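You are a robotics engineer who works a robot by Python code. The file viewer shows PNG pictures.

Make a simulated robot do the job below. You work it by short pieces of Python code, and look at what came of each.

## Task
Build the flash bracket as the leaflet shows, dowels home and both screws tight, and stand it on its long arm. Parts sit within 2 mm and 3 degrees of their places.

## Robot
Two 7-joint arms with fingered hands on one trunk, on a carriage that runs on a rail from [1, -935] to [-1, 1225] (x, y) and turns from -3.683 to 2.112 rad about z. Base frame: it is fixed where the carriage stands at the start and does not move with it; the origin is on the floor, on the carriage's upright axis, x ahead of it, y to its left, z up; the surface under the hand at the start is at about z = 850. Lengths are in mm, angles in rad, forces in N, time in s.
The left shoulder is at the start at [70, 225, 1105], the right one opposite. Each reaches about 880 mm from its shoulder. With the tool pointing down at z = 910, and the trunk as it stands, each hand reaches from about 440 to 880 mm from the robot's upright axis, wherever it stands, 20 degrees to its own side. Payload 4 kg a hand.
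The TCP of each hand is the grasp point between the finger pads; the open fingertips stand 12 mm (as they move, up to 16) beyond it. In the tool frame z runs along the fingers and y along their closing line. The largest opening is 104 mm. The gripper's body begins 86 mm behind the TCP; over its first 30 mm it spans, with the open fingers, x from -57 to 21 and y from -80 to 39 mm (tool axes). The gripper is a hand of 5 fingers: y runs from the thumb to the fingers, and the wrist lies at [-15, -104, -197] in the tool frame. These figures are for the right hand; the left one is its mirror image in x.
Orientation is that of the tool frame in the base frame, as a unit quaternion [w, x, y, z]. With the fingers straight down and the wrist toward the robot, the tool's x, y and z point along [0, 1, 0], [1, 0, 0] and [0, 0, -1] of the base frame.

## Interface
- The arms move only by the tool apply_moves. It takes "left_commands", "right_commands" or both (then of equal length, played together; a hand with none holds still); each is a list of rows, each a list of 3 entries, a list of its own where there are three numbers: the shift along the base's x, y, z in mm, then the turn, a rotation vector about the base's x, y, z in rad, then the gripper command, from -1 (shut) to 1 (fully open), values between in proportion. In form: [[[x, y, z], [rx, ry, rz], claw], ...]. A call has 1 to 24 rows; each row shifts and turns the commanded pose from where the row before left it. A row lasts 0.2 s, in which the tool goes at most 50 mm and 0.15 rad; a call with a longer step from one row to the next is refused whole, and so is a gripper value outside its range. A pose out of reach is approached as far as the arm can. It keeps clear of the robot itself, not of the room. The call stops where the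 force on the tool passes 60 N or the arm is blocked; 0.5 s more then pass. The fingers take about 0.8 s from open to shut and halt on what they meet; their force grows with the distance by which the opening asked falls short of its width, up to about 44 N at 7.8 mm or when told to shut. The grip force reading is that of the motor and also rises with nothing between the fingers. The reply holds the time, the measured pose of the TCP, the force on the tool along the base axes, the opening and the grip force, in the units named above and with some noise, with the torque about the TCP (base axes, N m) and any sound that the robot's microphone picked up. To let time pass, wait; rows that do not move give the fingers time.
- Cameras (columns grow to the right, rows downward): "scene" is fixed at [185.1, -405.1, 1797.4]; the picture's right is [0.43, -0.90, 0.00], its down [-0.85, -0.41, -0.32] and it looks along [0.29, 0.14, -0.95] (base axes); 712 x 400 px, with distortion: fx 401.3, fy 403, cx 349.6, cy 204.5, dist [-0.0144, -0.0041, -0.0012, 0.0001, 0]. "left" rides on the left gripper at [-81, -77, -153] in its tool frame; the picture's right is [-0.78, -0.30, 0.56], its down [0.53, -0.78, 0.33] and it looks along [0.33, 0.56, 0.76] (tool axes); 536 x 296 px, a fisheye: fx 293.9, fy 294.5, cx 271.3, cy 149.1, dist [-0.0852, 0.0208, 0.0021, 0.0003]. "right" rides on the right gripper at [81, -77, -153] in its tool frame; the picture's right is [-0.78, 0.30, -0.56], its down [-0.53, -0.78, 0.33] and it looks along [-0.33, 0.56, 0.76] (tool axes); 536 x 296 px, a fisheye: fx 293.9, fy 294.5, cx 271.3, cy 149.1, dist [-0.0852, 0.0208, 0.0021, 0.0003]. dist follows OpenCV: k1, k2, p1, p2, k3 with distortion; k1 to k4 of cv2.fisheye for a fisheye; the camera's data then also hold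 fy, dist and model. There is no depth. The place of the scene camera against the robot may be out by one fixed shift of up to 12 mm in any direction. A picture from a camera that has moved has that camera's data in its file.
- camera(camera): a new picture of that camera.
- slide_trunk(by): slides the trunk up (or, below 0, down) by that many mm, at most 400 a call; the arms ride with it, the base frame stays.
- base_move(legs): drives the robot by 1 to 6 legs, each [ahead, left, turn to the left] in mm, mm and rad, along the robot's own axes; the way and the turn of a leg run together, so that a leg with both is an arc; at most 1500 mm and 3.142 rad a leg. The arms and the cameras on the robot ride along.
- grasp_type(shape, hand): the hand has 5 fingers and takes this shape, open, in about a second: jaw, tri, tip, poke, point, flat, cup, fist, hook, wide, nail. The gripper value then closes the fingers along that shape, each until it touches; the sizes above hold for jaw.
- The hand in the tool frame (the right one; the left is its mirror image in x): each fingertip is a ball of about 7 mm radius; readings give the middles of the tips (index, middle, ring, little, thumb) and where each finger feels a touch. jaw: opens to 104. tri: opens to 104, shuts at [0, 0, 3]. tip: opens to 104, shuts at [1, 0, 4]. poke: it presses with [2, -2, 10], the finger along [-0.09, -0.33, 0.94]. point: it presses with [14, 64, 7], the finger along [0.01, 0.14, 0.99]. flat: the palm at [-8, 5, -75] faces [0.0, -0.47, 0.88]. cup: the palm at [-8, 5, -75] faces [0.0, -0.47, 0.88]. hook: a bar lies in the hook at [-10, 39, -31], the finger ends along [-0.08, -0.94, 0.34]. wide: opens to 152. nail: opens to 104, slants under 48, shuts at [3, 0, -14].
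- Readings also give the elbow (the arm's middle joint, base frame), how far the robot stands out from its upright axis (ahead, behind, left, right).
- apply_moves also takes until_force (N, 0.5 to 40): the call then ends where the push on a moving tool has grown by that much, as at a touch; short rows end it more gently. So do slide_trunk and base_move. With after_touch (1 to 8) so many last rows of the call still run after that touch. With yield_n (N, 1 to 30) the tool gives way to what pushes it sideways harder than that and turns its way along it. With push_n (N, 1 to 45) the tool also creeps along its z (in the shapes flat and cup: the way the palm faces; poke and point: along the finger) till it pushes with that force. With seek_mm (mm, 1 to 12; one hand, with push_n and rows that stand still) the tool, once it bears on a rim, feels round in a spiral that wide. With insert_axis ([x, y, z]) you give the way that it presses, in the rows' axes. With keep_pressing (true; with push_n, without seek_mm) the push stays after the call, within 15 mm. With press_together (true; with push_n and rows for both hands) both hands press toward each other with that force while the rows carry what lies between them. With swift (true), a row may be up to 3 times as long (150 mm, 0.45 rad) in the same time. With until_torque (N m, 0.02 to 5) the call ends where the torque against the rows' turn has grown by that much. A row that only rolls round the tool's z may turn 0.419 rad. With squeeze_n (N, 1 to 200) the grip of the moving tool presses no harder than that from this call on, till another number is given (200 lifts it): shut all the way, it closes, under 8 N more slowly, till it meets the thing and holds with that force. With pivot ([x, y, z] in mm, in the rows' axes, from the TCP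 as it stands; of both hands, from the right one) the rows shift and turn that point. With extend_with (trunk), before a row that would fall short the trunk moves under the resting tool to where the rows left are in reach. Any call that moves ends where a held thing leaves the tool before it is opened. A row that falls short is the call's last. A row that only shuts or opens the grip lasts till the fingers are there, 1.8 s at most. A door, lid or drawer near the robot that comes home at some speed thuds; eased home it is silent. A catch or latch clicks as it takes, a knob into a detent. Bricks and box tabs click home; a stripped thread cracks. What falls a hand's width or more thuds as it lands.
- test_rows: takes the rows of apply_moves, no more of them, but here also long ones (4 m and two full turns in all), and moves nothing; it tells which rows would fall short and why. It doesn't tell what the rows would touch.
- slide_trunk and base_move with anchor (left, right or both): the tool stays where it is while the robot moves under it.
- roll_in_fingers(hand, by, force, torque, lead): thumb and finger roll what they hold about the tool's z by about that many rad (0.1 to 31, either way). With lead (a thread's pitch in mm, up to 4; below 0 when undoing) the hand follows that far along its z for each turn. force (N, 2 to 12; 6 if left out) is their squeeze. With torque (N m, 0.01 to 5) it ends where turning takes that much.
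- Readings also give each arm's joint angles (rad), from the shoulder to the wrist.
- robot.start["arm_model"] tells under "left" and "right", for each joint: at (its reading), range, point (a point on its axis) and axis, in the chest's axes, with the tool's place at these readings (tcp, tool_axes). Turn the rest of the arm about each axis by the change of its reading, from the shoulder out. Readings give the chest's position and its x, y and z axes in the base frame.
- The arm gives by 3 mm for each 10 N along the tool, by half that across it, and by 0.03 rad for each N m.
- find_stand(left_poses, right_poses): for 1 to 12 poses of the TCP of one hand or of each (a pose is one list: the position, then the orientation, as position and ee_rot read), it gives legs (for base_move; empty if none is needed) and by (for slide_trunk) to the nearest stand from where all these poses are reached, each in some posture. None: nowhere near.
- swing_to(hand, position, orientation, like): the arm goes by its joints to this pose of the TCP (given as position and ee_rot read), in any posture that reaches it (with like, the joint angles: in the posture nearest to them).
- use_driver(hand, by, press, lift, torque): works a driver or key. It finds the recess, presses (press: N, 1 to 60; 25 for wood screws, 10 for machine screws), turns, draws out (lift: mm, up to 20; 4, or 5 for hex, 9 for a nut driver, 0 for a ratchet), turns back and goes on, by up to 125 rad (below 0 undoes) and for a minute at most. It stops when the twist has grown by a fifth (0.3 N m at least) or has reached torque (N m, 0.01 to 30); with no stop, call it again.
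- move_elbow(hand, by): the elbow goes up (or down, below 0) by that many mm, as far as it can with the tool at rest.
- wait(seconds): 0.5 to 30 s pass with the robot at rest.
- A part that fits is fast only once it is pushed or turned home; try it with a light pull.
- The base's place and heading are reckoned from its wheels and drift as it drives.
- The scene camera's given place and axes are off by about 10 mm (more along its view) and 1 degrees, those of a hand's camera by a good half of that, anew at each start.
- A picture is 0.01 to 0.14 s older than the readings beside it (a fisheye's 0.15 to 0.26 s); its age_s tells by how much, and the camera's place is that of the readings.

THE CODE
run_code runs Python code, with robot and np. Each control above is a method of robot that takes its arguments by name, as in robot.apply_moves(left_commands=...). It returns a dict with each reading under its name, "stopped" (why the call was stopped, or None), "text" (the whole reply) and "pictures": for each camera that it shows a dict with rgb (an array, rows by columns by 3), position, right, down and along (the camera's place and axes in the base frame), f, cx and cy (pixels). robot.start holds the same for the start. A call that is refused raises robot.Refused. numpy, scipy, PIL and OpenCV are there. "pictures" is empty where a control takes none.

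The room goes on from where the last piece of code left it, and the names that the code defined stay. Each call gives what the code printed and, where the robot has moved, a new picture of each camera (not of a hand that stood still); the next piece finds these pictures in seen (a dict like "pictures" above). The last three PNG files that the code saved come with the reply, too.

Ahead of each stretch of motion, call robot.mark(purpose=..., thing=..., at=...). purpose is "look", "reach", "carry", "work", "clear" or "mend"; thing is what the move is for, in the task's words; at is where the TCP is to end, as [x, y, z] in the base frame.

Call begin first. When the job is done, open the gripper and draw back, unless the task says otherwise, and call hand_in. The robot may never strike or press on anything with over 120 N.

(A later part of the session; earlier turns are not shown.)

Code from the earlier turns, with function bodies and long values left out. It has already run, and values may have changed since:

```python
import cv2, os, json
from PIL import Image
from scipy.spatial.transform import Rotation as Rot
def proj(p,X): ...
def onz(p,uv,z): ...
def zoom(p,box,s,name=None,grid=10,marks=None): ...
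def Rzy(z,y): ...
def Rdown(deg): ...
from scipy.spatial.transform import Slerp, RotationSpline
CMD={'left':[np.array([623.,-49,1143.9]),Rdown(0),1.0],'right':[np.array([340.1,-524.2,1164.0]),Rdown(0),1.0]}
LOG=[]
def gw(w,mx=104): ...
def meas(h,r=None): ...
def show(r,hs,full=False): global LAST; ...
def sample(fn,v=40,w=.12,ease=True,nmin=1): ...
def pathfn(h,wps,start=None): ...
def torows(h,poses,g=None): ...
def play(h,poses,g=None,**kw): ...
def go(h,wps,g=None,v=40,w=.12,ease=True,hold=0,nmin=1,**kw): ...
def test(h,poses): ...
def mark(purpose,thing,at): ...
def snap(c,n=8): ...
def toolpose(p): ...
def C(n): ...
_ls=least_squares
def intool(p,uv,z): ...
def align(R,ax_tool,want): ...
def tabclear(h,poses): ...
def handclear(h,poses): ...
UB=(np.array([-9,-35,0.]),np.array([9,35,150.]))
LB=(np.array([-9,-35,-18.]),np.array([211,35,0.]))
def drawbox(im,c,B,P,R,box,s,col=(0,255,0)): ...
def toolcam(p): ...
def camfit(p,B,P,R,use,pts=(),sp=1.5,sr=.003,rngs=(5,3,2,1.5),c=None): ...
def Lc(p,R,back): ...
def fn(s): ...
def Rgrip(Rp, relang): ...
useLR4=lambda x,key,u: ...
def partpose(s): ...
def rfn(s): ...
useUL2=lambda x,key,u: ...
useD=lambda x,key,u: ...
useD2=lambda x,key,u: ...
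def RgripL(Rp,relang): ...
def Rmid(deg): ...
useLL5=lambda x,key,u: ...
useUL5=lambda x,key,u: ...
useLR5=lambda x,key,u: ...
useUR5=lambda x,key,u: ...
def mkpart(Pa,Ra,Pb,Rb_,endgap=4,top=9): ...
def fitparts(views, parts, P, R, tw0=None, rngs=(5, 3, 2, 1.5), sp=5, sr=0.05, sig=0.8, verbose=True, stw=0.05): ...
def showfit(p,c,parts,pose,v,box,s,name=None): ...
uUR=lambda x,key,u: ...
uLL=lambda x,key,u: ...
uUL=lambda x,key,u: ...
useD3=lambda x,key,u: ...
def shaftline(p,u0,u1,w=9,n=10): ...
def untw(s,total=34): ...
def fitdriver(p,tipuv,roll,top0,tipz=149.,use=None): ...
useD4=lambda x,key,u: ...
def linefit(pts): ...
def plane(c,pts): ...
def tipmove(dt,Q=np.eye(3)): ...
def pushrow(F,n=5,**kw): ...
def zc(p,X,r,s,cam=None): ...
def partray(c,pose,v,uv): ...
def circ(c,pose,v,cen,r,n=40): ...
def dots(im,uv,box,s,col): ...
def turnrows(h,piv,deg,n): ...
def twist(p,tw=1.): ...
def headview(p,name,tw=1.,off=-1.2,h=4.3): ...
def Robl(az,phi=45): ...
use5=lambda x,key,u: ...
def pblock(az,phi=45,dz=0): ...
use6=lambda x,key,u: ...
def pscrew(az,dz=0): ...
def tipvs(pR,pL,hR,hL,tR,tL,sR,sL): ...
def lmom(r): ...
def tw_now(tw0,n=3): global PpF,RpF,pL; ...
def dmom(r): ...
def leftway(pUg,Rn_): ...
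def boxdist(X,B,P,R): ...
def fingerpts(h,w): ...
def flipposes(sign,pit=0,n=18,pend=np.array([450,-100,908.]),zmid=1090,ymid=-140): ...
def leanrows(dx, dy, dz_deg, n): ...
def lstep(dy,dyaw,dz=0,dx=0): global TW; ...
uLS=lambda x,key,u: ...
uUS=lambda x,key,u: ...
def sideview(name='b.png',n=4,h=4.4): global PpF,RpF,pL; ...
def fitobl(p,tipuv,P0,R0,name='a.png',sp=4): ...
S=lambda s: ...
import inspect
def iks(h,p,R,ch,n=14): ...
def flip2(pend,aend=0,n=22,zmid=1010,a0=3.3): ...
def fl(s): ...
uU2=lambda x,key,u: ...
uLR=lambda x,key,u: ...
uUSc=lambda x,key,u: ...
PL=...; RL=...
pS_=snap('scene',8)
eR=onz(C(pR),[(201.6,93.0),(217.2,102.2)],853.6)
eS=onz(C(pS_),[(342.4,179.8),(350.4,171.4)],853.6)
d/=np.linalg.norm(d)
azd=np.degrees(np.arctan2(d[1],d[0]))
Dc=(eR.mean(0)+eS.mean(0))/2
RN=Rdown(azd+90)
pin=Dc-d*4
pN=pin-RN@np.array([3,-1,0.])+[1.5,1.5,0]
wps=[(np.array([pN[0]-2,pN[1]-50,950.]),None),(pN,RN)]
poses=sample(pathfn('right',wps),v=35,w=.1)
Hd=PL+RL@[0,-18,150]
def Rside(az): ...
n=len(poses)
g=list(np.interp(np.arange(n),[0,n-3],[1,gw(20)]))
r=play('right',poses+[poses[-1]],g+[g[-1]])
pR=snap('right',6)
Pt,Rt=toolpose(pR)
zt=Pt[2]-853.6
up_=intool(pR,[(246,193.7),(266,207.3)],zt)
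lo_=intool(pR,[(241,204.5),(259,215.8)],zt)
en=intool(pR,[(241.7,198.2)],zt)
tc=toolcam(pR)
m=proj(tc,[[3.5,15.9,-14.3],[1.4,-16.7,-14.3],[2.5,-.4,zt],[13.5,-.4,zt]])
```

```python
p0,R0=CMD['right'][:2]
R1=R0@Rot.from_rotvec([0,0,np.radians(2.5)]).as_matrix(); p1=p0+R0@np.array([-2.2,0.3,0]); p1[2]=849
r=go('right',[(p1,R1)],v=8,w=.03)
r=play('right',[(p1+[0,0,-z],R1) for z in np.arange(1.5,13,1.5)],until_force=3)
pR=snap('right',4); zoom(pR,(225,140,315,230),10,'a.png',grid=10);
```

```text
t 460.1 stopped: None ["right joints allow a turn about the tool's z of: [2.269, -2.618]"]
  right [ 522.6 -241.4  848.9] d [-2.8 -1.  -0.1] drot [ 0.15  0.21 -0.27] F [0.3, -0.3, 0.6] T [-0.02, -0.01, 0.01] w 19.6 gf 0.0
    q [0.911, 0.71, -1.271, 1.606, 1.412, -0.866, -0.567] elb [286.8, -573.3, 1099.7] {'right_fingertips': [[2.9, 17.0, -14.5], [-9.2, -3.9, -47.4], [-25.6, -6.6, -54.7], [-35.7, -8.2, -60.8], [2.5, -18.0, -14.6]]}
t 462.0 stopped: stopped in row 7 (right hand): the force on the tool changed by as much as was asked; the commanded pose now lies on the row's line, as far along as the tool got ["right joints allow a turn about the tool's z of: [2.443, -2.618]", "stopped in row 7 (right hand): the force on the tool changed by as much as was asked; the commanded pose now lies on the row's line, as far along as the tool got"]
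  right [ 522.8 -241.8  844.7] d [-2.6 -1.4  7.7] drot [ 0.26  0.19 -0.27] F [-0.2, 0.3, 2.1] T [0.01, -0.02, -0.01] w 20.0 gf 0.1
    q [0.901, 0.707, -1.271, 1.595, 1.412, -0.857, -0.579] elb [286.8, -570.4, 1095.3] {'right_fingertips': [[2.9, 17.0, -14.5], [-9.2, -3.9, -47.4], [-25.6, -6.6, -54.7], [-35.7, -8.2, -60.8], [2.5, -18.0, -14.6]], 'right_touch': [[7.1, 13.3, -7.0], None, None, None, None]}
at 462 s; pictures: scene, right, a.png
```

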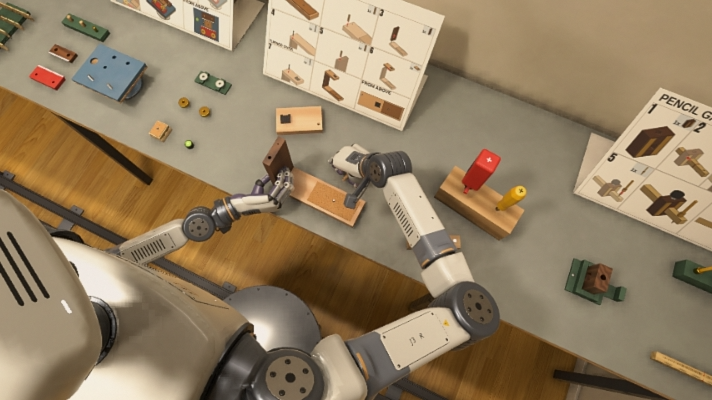

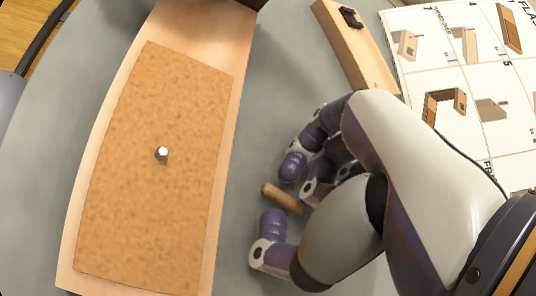

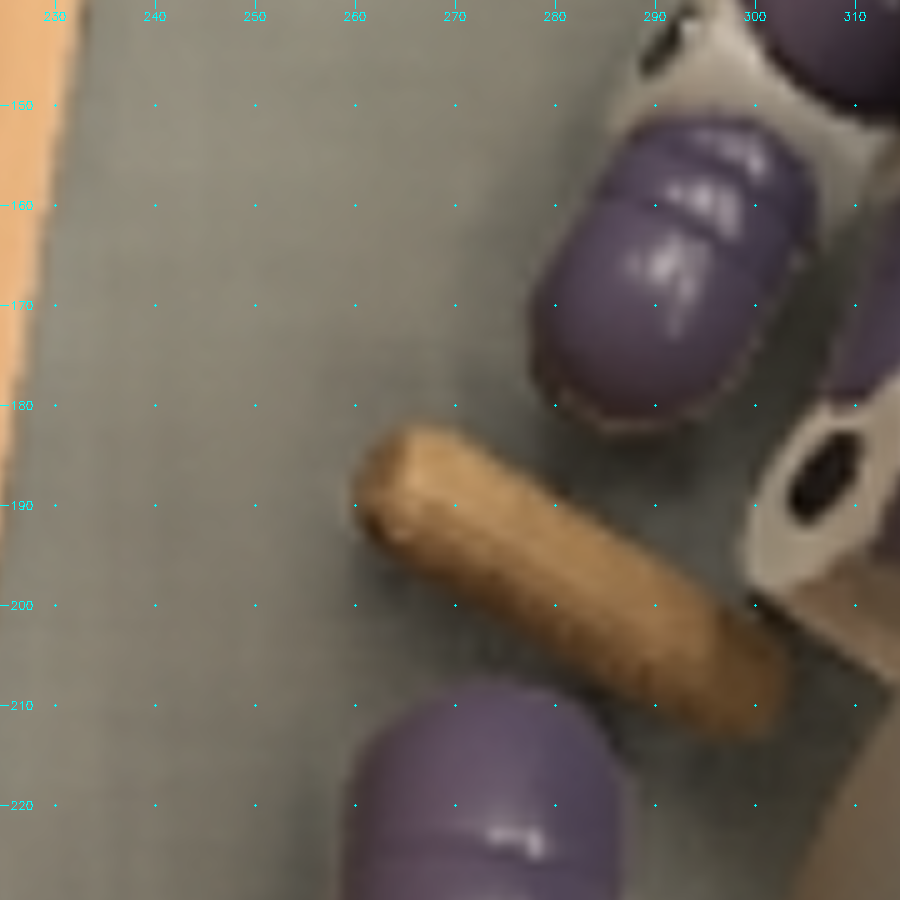

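```python
CMD['right'][0][2]=843.5
r=robot.apply_moves(right_commands=[[[0,0,0],[0,0,0],-1]]*3,push_n=3,squeeze_n=5); CMD['right'][2]=-1; show(r,['right'])
CMD['right'][0][2]=meas('right')[0][2]-1.0
p0,R0=CMD['right'][:2]
mark('carry','dowel',Hd+[3,9,14])
r=play('right',[(p0+[0,0,z],R0) for z in(6,14,22,30)])
pR=snap('right',6); zoom(pR,(245,145,325,225),11,'a.png',grid=10);
```

```text
t 464.2 stopped: None ["right joints allow a turn about the tool's z of: [2.443, -2.618]"]
  right [ 522.5 -241.7  844.5] d [-2.9 -1.3  1. ] drot [ 0.26  0.19 -0.16] F [-0.3, 0.4, 2.5] T [0.03, 0.02, 0.02] w 3.4 gf 4.8
    q [0.901, 0.707, -1.271, 1.595, 1.412, -0.857, -0.579] elb [286.8, -570.4, 1095.3] {'right_mean force': [-0.32, -0.21, 3.38], 'right_fingertips': [[3.7, 6.7, -13.6], [-8.5, -2.9, -56.4], [-25.3, -6.2, -62.9], [-36.7, -6.3, -68.7], [3.6, -10.6, -15.2]], 'right_touch': [[4.1, 5.7, -9.7], None, None, None, [2.6, -5.3, -12.1]]}
t 465.5 stopped: None ["right joints allow a turn about the tool's z of: [2.094, -2.618]"]
  right [ 523.  -242.9  871.2] d [-2.4 -2.5 -2.3] drot [ 0.24  0.08 -0.27] F [1.3, 0.9, -0.2] T [0.0, -0.04, 0.01] w 2.9 gf 5.0
    q [0.935, 0.728, -1.251, 1.649, 1.415, -0.904, -0.534] elb [288.8, -577.5, 1107.3] {'right_fingertips': [[3.7, 6.7, -13.6], [-9.7, -3.1, -56.9], [-25.0, -5.2, -64.7], [-36.7, -6.3, -68.7], [2.9, -10.9, -16.0]], 'right_touch': [[1.7, 1.7, -9.8], None, None, None, [1.9, -4.9, -10.8]]}
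at 466 s; pictures: scene, right, a.png
```

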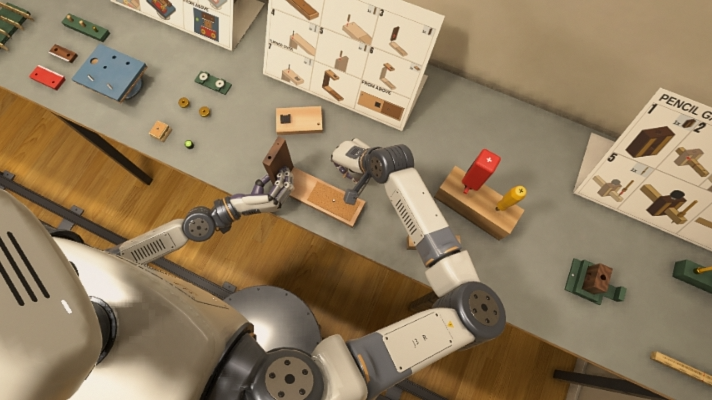

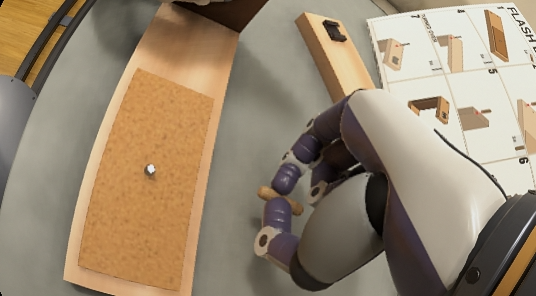

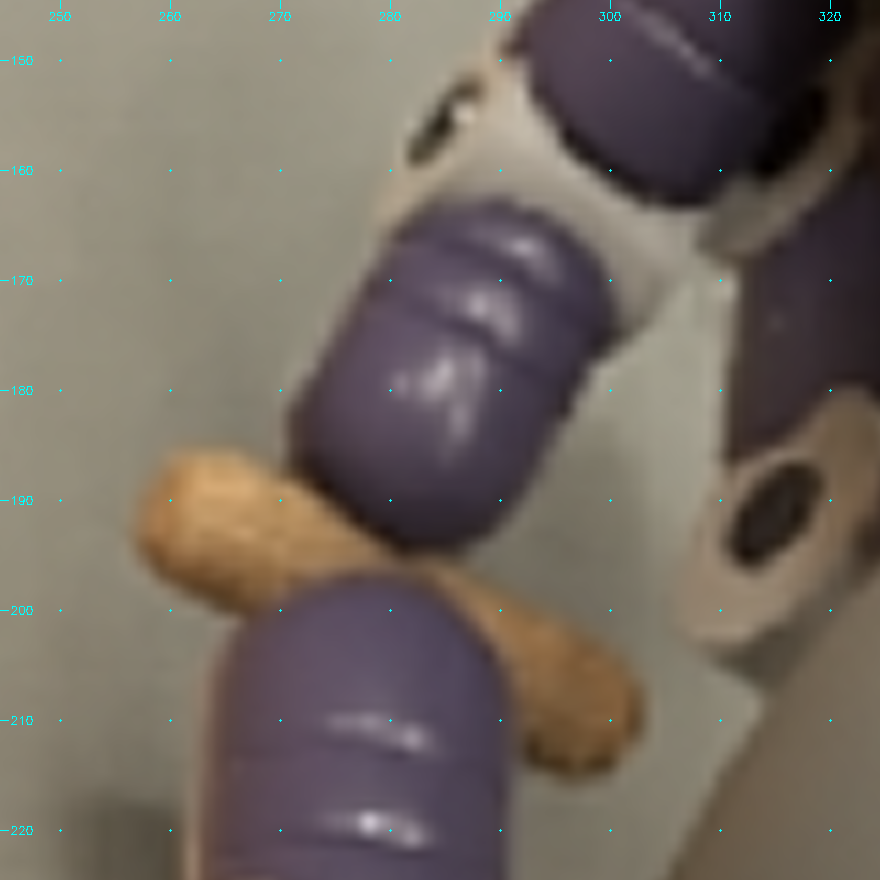

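```python
ends=intool(pR,[(260.3,191.5),(298.8,210.6)],-9.3); print(ends,np.linalg.norm(ends[0]-ends[1]))
LOW=ends[1].copy()
R2=Rside(75)
hov=PL+RL@[-1,0,150+9]
p2=hov-R2@LOW+[2,1.5,0]
p0,R0=CMD['right'][:2]
Rm_=Slerp([0,1],Rot.from_matrix([R0,R2]))([.25,.7]).as_matrix()
poses=sample(pathfn('right',[(p0+[-2,0,70],Rm_[0]),(np.array([492,-185,1040.]),Rm_[1]),(p2+[10,-12,10],R2),(p2,R2)]),v=28,w=.11)
print(p2,len(poses),handclear('right',poses),tabclear('right',poses))
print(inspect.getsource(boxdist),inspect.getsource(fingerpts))
```

```text
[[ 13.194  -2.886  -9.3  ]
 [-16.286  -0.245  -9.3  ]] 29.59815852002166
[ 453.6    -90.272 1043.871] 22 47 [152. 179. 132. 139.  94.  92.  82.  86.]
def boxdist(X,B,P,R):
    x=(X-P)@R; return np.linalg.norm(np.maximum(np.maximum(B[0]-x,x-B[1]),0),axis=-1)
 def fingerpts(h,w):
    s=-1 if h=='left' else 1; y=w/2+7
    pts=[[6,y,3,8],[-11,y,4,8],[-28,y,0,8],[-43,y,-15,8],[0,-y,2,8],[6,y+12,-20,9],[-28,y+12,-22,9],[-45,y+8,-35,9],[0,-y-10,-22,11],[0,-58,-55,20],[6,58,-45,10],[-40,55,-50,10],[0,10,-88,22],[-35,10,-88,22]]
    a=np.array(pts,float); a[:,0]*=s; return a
at 466 s; pictures: none, as the robot has not moved
```

```python
NP=np.array([[3.7,6.7,-13.6,8],[3,-11,-16,8],[-9.7,-3,-57,9],[-25,-5,-64,9],[-37,-6,-69,9],[-9,14,-42,10],[-27,12,-48,10],[-42,8,-56,10],[-10,35,-55,10],[-45,25,-70,12],[5,30,-28,9],[3,-32,-25,11],[*LOW,4]])
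cl=np.array([boxdist(p+NP[:,:3]@R.T,UB,PL,RL)-NP[:,3] for p,R in poses]); print(cl.min(0).round(0))
t=robot.test_rows(right_commands=torows('right',poses))['text']; print(t)
if t.startswith('every') and cl.min()>3:
    r=play('right',poses+[poses[-1]])
    pR=snap('right',6); pL=snap('left',6); pS_=snap('scene',8)
    zoom(pR,(245,165,355,275),9,'a.png',grid=10); zoom(pL,(110,215,230,296),10,'b.png',grid=10); zoom(pS_,(250,125,310,185),16,'c.png',grid=10)
```

```text
[21. 20. 29. 32. 36. 19. 19. 26. 34. 42. 24. 17.  5.]
every row is in reach
right fingertips at the last pose, as now bent (base frame): [[455.0, -107.0, 1046.0], [434.0, -146.0, 1033.0], [431.0, -153.0, 1017.0], [428.0, -157.0, 1005.0], [437.0, -105.0, 1045.0]]
t 470.5 stopped: None ["right joints allow a turn about the tool's z of: [0.698, -5.411]"]
  right [ 452.3  -92.5 1042. ] d [-1.3 -2.2 -1.9] drot [ 0.16  0.33 -0.06] F [0.0, -0.8, -0.7] T [0.01, -0.02, -0.04] w 2.1 gf 5.1
    q [-0.155, 0.14, -0.476, 2.171, 0.417, -0.428, 1.246] elb [32.7, -403.4, 922.3] {'right_fingertips': [[5.3, 6.9, -14.5], [-9.7, -3.1, -56.9], [-25.0, -5.2, -64.7], [-36.7, -6.3, -68.7], [3.6, -11.1, -14.9]], 'right_touch': [[2.3, 0.8, -8.8], None, None, None, [1.5, -6.6, -11.2]]}
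at 470 s; pictures: scene, right, a.png, b.png, c.png
```

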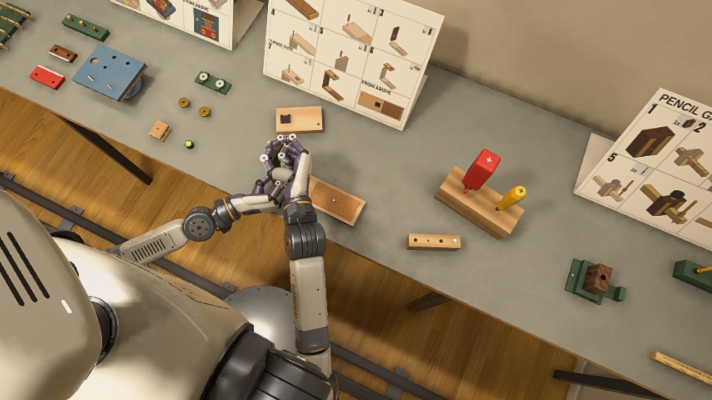

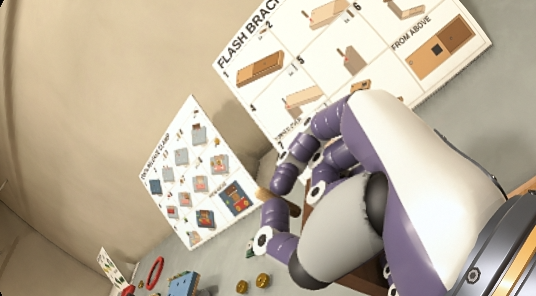

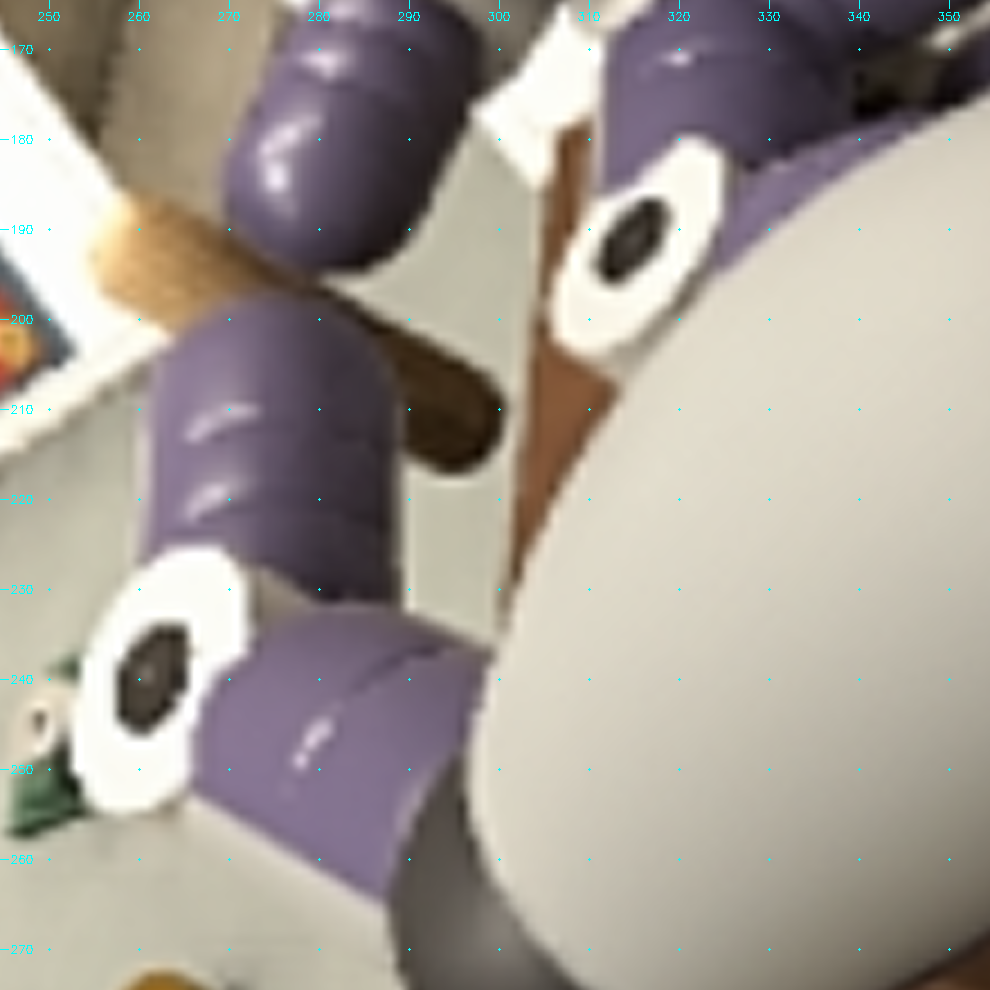

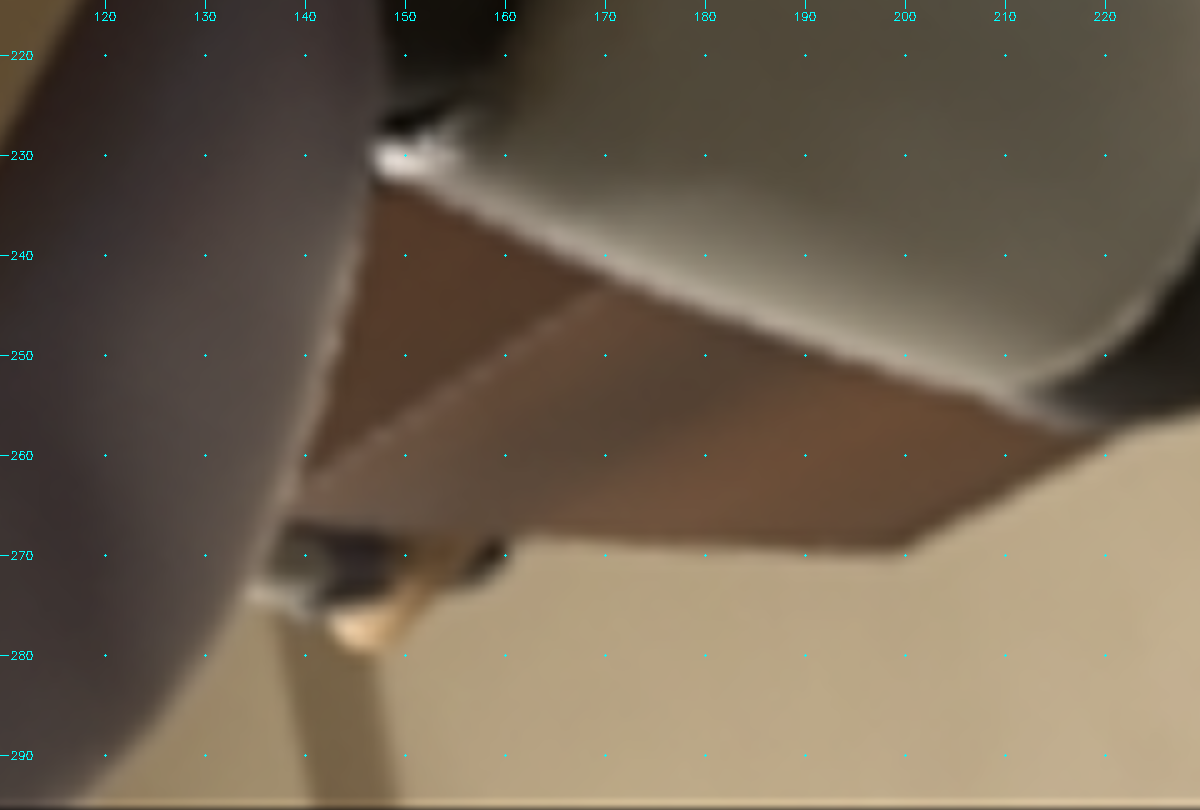

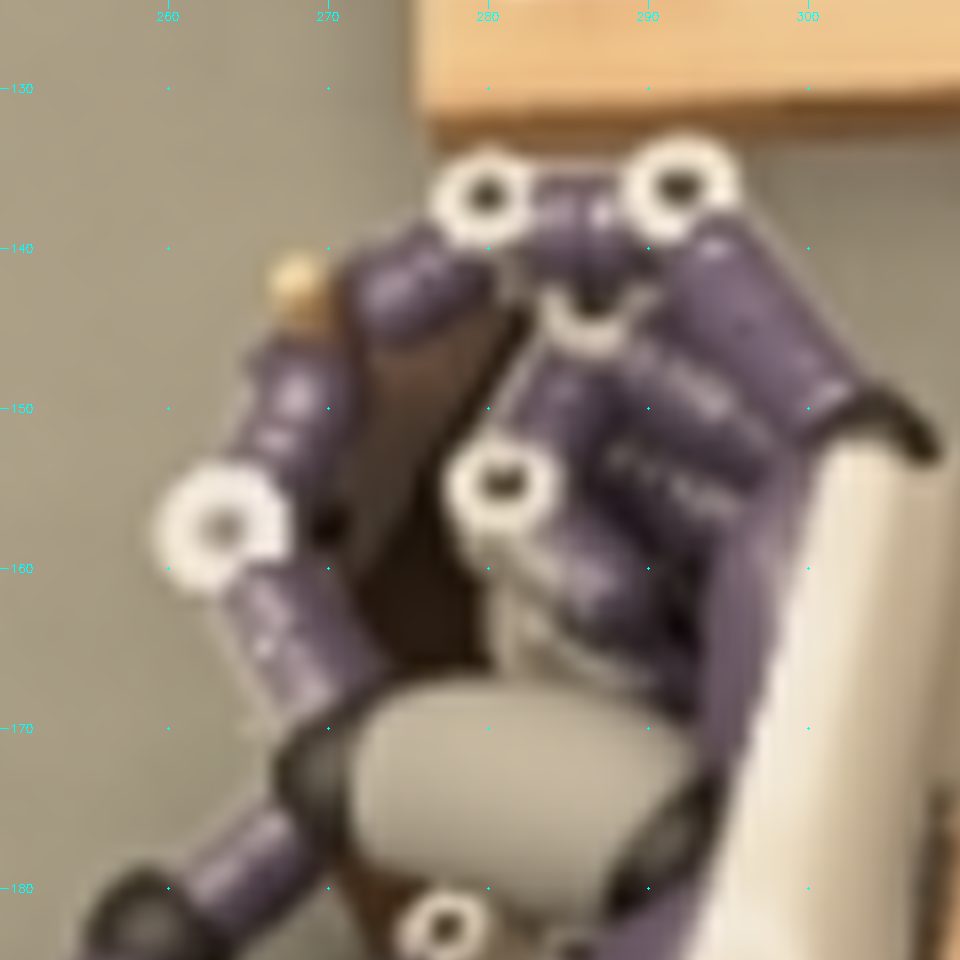

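```python
PL[2]=867.6; RL=align(RL,[0,0,1],[0,0,1])
im=zoom(pR,(280,150,420,296),7); drawbox(im,C(pR),UB,PL,RL,(280,150,420,296),7); Image.fromarray(im).save('a.png')
im=zoom(pL,(110,130,300,296),6); drawbox(im,C(pL),UB,PL,RL,(110,130,300,296),6); Image.fromarray(im).save('b.png')
```

```text
at 470 s; pictures: a.png, b.png
```

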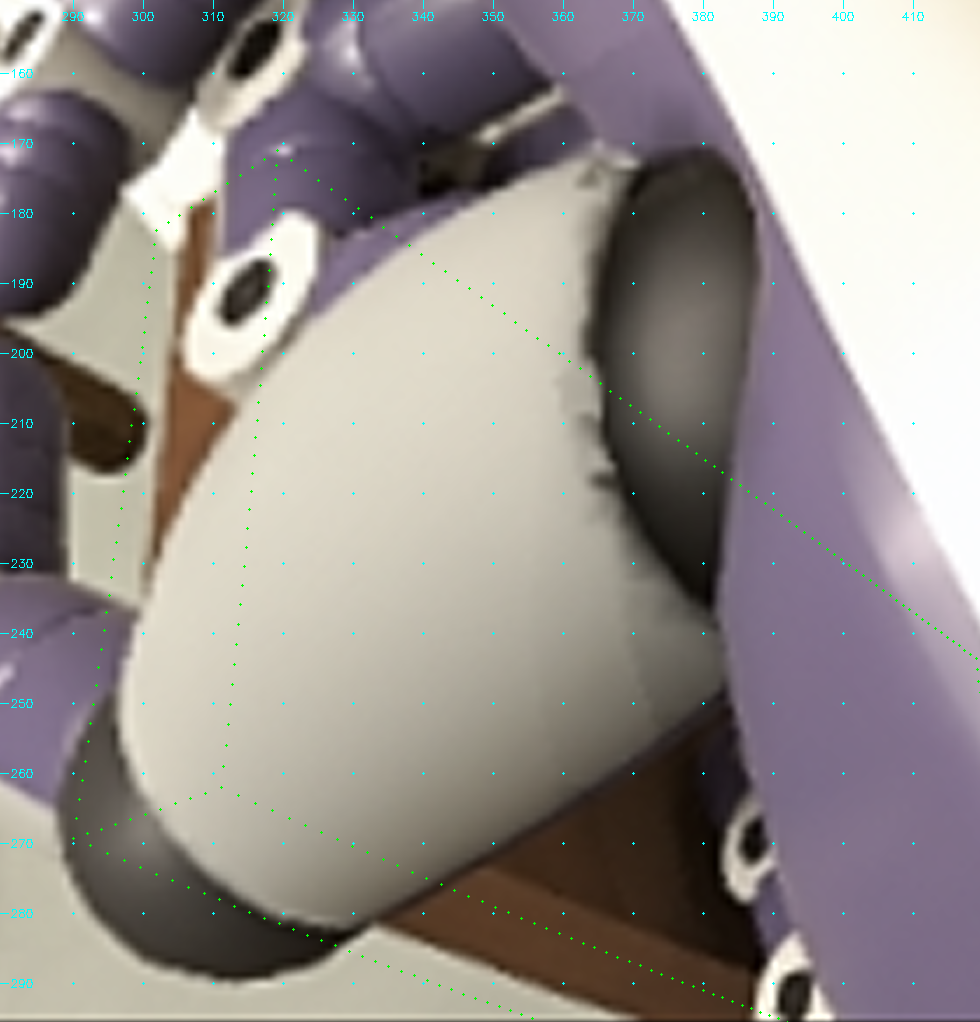

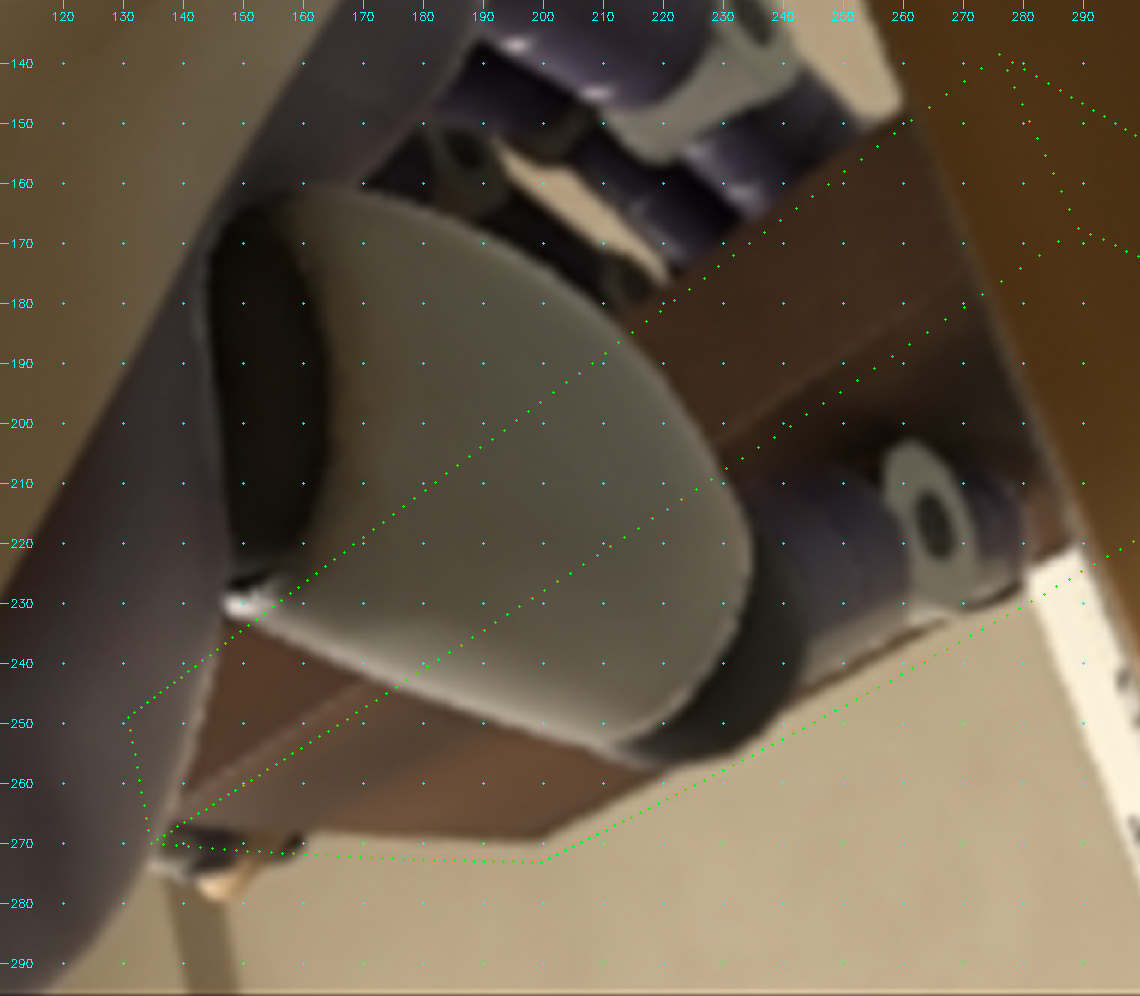

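```python
print([(r['t'],list(r.get('pictures',{}).keys())) for r in LOG[-8:]])
uUR=lambda x,key,u: (x[2]>149.9 and 181<u[1]<230 and u[0]<309) or (x[2]>149.9 and u[1]<181 and u[0]<310) or (u[0]>340 and u[1]>279 and u[0]<384 and x[1]<0)
uUL=lambda x,key,u: x[2]>35 and ((u[0]>216 and u[1]<185 and u[0]<255) or (u[1]>259 and u[0]>163) or (u[0]>240 and u[1]>236) or (u[0]>282) or (x[1]<0 and x[0]<0 and x[2]<149 and (143<u[0]<168 or 232<u[0]<265)))
cR=camfit(pR,UB,PL,RL,uUR,sp=3,sr=.005,rngs=(7,5,3,2,1.5)); cL=camfit(pL,UB,PL,RL,uUL,sp=3,sr=.005,rngs=(6,5,3,2,1.5))
im=zoom(pR,(280,150,420,296),7); drawbox(im,cR,UB,PL,RL,(280,150,420,296),7); Image.fromarray(im).save('a.png')
im=zoom(pL,(110,130,300,296),6); drawbox(im,cL,UB,PL,RL,(110,130,300,296),6); Image.fromarray(im).save('b.png')
```

```text
[(454.8, []), (455.7, []), (458.7, []), (460.1, []), (462.0, []), (464.2, []), (465.5, []), (470.5, [])]
fit d [ 2.67 -2.05 -2.01] deg [ 0.04  0.01 -0.02] sd [1.   1.45 1.09 0.27 0.27 0.26] [(40, 0.13)]
fit d [-0.4  -3.1  -0.65] deg [ 0.   -0.    0.03] sd [1.15 0.7  1.56 0.19 0.26 0.22] [(71, 0.07)]
at 470 s; pictures: a.png, b.png
```

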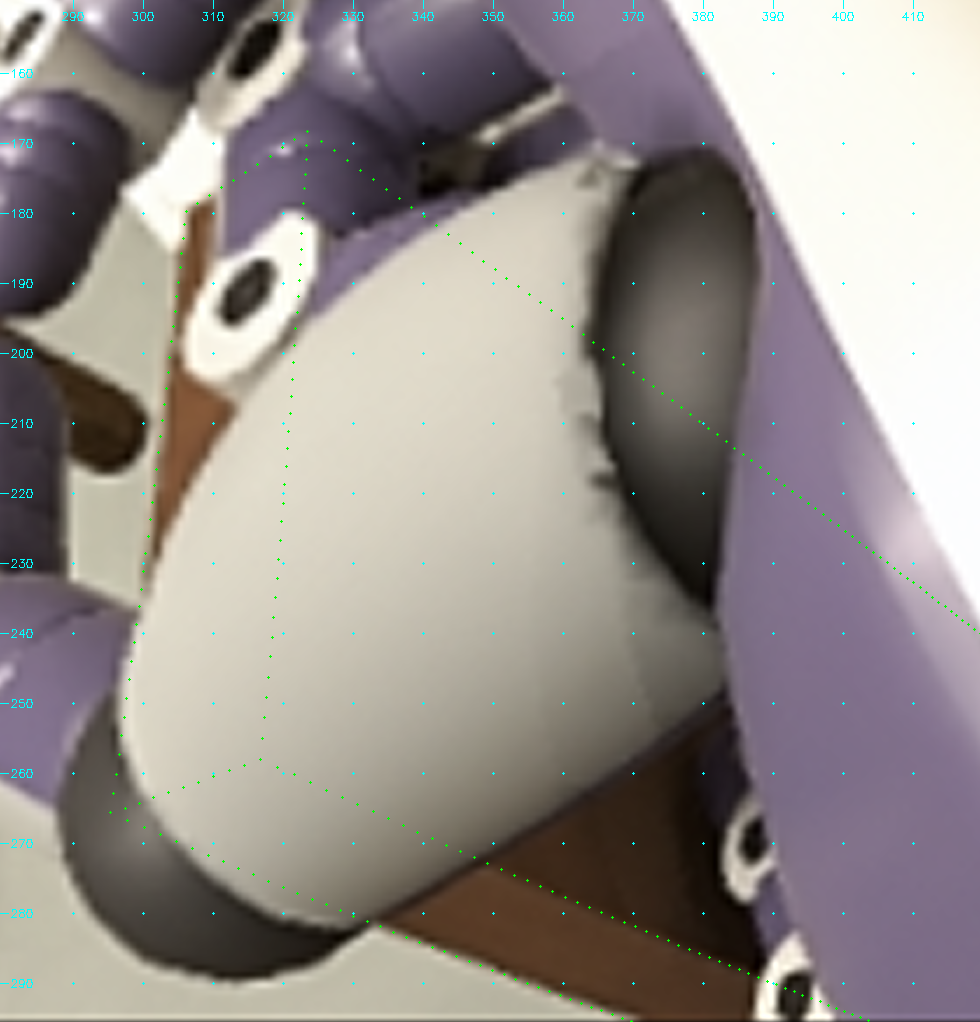

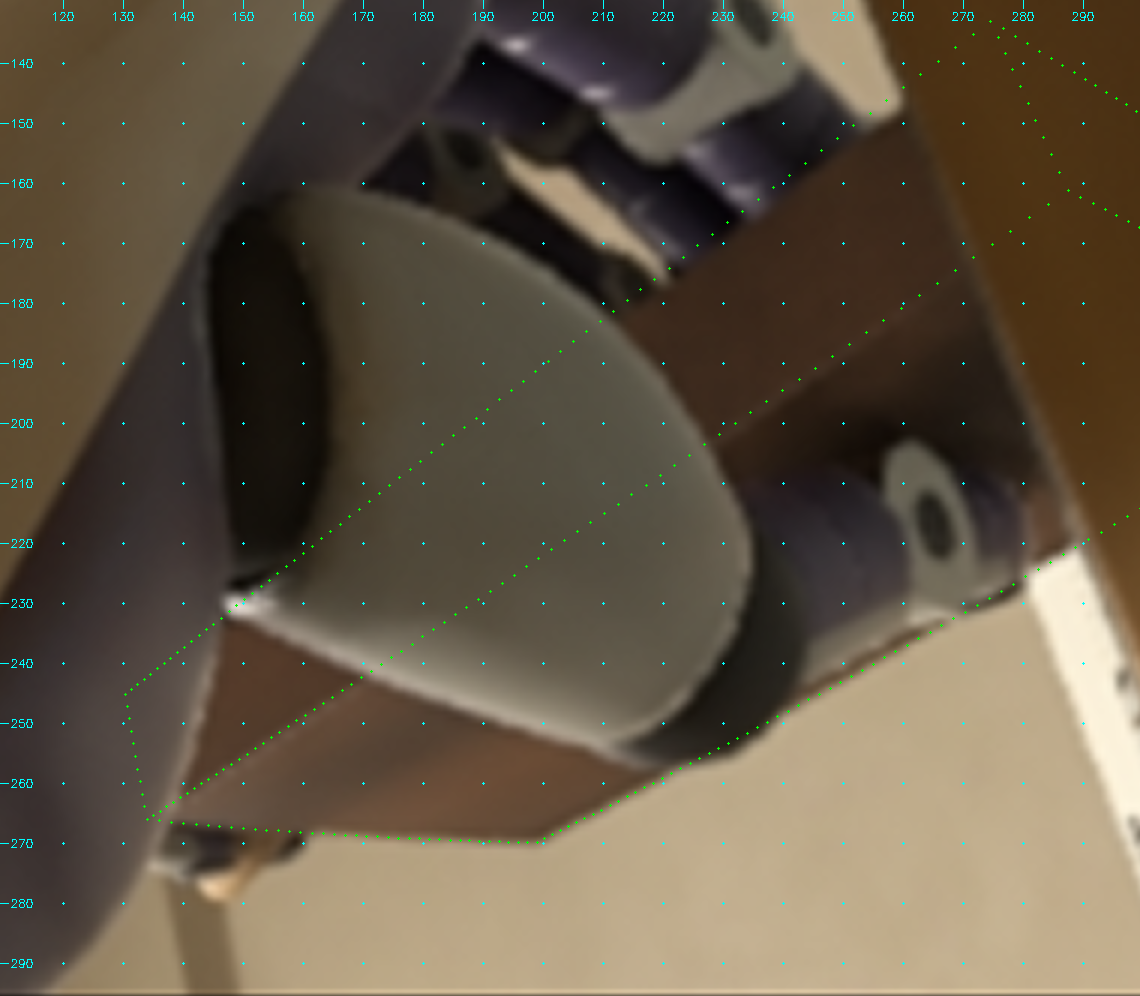

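```python
def dowelpts(low,a,n=48):
    a=a/np.linalg.norm(a); u=np.cross(a,[1,0,0.]); u/=np.linalg.norm(u); v=np.cross(a,u); th=np.linspace(0,2*np.pi,n,endpoint=False)
    return np.concatenate([low+a*h+r_*(np.cos(th)[:,None]*u+np.sin(th)[:,None]*v) for h,r_ in[(0,3),(1,4),(29,4),(30,3)]])
def hull(c,X):
    uv=proj(c,X); return uv[cv2.convexHull(uv.astype(np.float32),returnPoints=False)[:,0]]
def drawhull(im,c,X,box,s,col=(0,255,0)):
    h=hull(c,X); h=np.r_[h,h[:1]]
    for a,b in zip(h,h[1:]):
        n=max(1,int(np.linalg.norm(b-a)*s/7))
        for t in np.arange(n)/n:
            q=a+(b-a)*t; cv2.circle(im,(int((q[0]-box[0]+.5)*s),int((q[1]-box[1]+.5)*s)),1,col,-1)
def sdist(c,X,pts):
    h=hull(c,X).astype(np.float32); return np.array([cv2.pointPolygonTest(h.reshape(-1,1,2),(float(a),float(b)),True) for a,b in pts])
uSc=lambda x,key,u: x[0]>120
cS=camfit(pS_,LB,PL,RL,uSc,sp=3,sr=.002,rngs=(3,2,1.5))
ptsR=[(254.5,193),(256,189),(259,186.3),(266,188.7),(256,197.5),(262,201),(286,198.8),(292,202),(298,205.8),(300.6,210.5),(299,215),(295,217.1),(290.5,215.9)]
ptsL=[(142.6,276.5),(144,279),(146.5,280),(149,278.8),(152.5,274.3),(156,269.5)]
Pt,Rt=toolpose(pR); o_=cR['position']-C(pR)['position']
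low0=Pt+o_+Rt@(LOW+[1,-.5,0]); print(low0)
def f(x):
    a=np.array([x[3],x[4],1.]); X=dowelpts(x[:3],a); a/=np.linalg.norm(a)
    pin=Pt+o_+Rt@[2,-2.4,-9.5]; v=pin-x[:3]
    return np.r_[sdist(cR,X,ptsR)/.4,sdist(cL,X,ptsL)/.4,(v-a*(v@a))/1.5,x[3:5]/.2]
s=_ls(f,np.r_[low0,0,0],diff_step=None,x_scale=[1,1,1,.03,.03],jac=lambda x:np.array([(f(x+d)-f(x-d))/(2*d.sum()) for d in np.diag([.05,.05,.05,.002,.002])]).T)
low=s.x[:3]; ad=np.r_[s.x[3:5],1]; ad/=np.linalg.norm(ad); print(low,ad,s.fun.round(1),np.sqrt(np.diag(np.linalg.inv(s.jac.T@s.jac))))
print('part',(low-PL)@RL,'tool',(low-Pt-o_)@Rt,ad@Rt)
X=dowelpts(low,ad)
for nm,p_,c_,box,sc in[('a.png',pR,cR,(248,175,310,225),16),('b.png',pL,cL,(130,255,175,290),22),('c.png',pS_,cS,(255,130,285,165),26)]:
    im=zoom(p_,box,sc,grid=5); drawhull(im,c_,X,box,sc)
    if nm=='c.png': drawbox(im,c_,UB,PL,RL,box,sc)
    Image.fromarray(im).save(nm)
```

```text
fit d [-0.71 -1.77  0.84] deg [ 0.01 -0.01 -0.02] sd [0.82 0.42 2.6  0.11 0.11 0.11] [(167, 0.16)]
[ 445.586  -99.609 1028.265]
[ 443.56  -100.445 1027.846] [0.092 0.172 0.981] [ 0.6 -0.4  1.   1.6  0.5 -0.2 -0.1 -0.2  1.   1.2  0.1  1.6  0.2  2.5  1.1  0.5 -0.4  0.2  1.3 -0.8 -1.3  0.3  0.5  0.9] [0.299 0.33  0.18  0.016 0.018]
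part [ -0.204  -4.546 160.246] tool [-15.711  -2.481 -10.636] [0.98  0.039 0.193]
at 470 s; pictures: a.png, b.png, c.png
```

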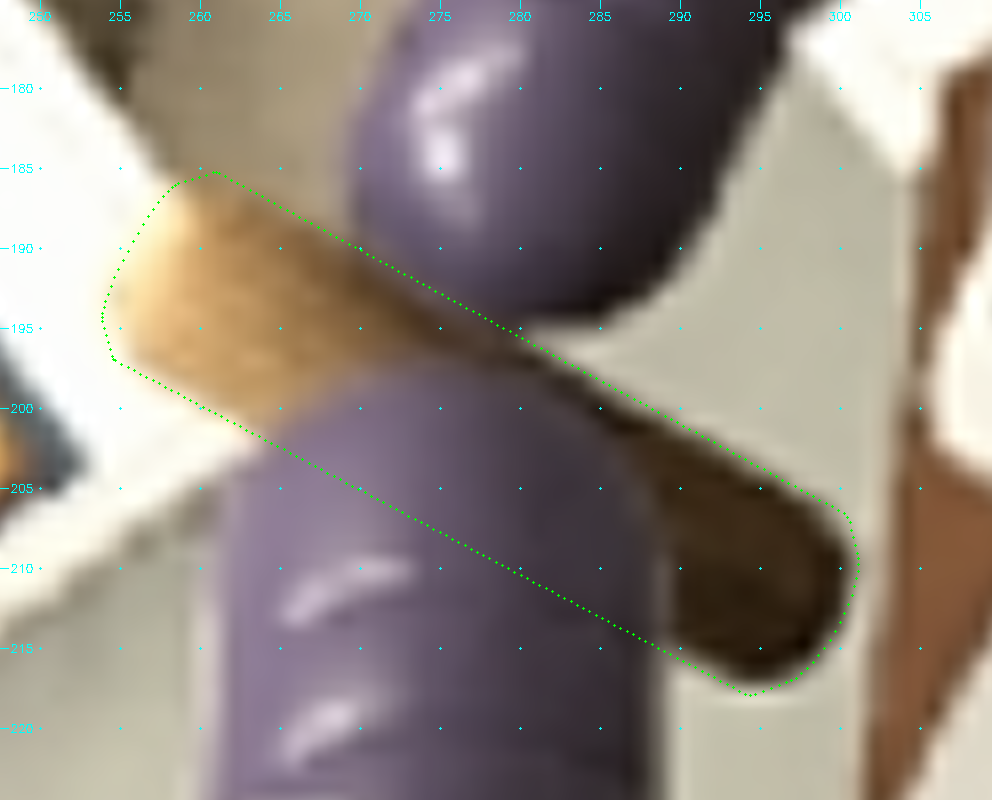

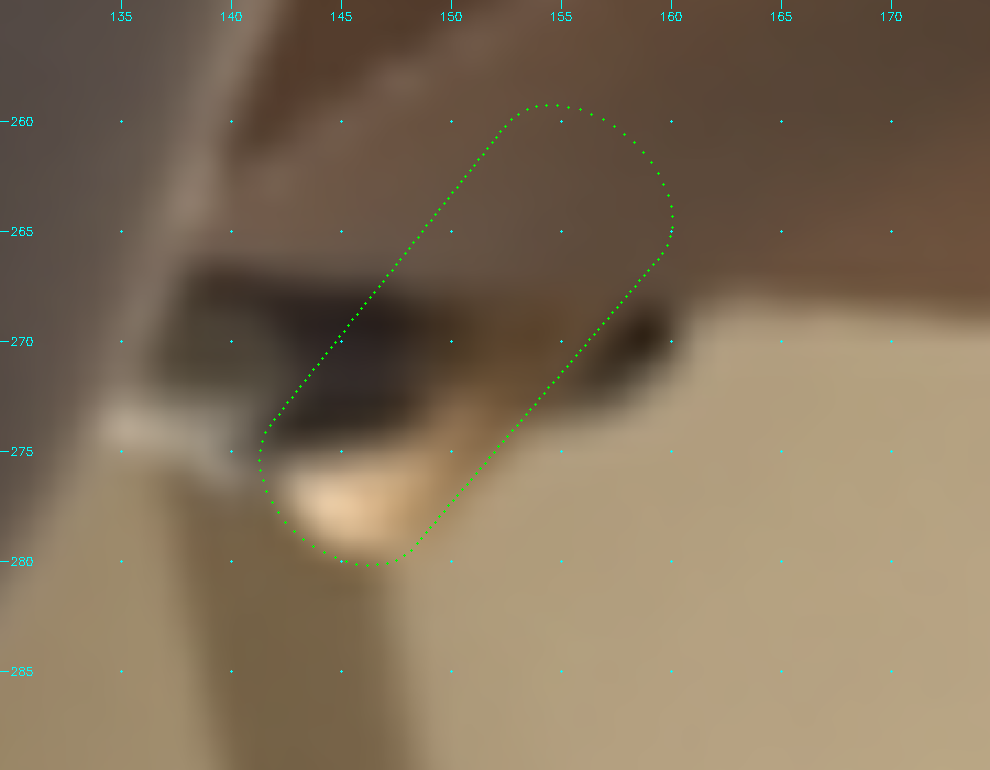

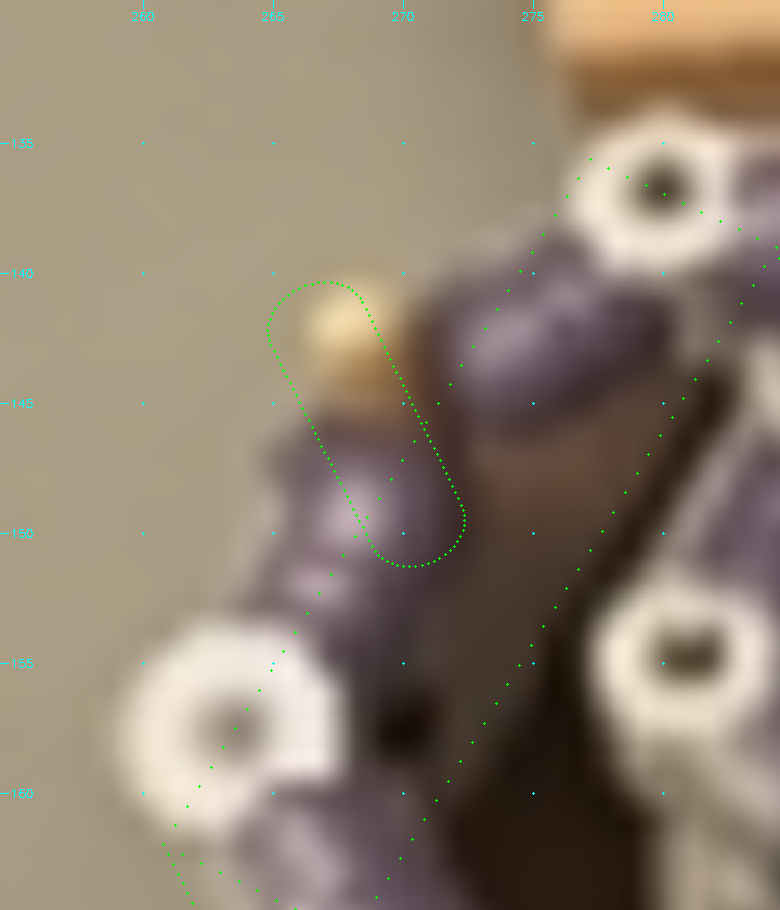

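```python
def dowelpts(low,a,n=48,ch=1.,R_=4.):
    a=a/np.linalg.norm(a); u=np.cross(a,[1,0,0.]); u/=np.linalg.norm(u); v=np.cross(a,u); th=np.linspace(0,2*np.pi,n,endpoint=False)
    return np.concatenate([low+a*h+r_*(np.cos(th)[:,None]*u+np.sin(th)[:,None]*v) for h,r_ in[(0,R_-ch),(ch,R_),(30-ch,R_),(30,R_-ch)]])
uS2=lambda x,key,u: (x[2]>149.9 and x[0]>8 and 146<u[1]<160)
cS=camfit(pS_,UB,PL,RL,uS2,sp=1.2,sr=.002,rngs=(2,1.5),c=camfit(pS_,LB,PL,RL,uSc,sp=3,sr=.002,rngs=(3,2,1.5)))
print(proj(cS,[PL+RL@[0,-18,150],PL+RL@[0,18,150]]))
ptsS=[(266.2,142),(268,140.3),(266.7,144.3),(269.8,141.5)]
def nj(f,h): return lambda x:np.array([(f(x+d)-f(x-d))/(2*d.sum()) for d in np.diag(h)]).T
def f(x):
    a=np.array([x[3],x[4],1.]); X=dowelpts(x[:3],a,ch=x[5],R_=x[6]); a/=np.linalg.norm(a)
    pin=Pt+o_+Rt@[2,-2.4,-8.5]; v=pin-x[:3]
    return np.r_[sdist(cR,X,ptsR)/.4,sdist(cL,X,ptsL)/.5,sdist(cS,X,ptsS)/.5,(v-a*(v@a))/1.5,x[3:5]/.2,(x[5]-1.3)/.5,(x[6]-3.95)/.15]
s=_ls(f,np.r_[low,.09,.17,1.3,3.9],x_scale=[1,1,1,.03,.03,1,1],jac=nj(f,[.05,.05,.05,.002,.002,.05,.05]))
low=s.x[:3]; ad=np.r_[s.x[3:5],1]; ad/=np.linalg.norm(ad); print(low,ad,s.x[5:],s.fun.round(1),np.sqrt(np.diag(np.linalg.inv(s.jac.T@s.jac))))
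print('part',(low-PL)@RL,'tool',(low-Pt-o_)@Rt,ad@Rt)
X=dowelpts(low,ad,ch=s.x[5],R_=s.x[6])
for nm,p_,c_,box,sc in[('a.png',pR,cR,(248,175,310,225),14),('c.png',pS_,cS,(255,130,285,165),22)]:
    im=zoom(p_,box,sc,grid=5); drawhull(im,c_,X,box,sc)
    if nm=='c.png': drawbox(im,c_,UB,PL,RL,box,sc)
    Image.fromarray(im).save(nm)
```

```text
fit d [-0.71 -1.77  0.84] deg [ 0.01 -0.01 -0.02] sd [0.82 0.42 2.6  0.11 0.11 0.11] [(167, 0.16)]
fit d [-0.03 -1.36 -0.52] deg [ 0.03 -0.    0.  ] sd [1.2  0.78 1.15 0.11 0.11 0.11] [(11, 1.1)]
[[269.089 157.621]
 [277.49  144.024]]
[ 443.129 -100.895 1028.059] [0.117 0.198 0.973] [1.522 3.904] [ 0.4 -0.6 -0.4  1.3 -0.  -0.7 -0.5 -0.6  0.6  0.3 -0.6  0.2 -0.1  1.1  0.2  0.2  0.2 -0.   0.1  0.8 -1.1  0.9 -1.3 -0.6 -0.7  0.2  0.6  1.   0.4
 -0.3] [0.405 0.429 0.232 0.021 0.023 0.222 0.078]
part [  0.257  -4.966 160.459] tool [-15.499  -2.781 -11.183] [0.973 0.056 0.224]
at 470 s; pictures: a.png, c.png
```

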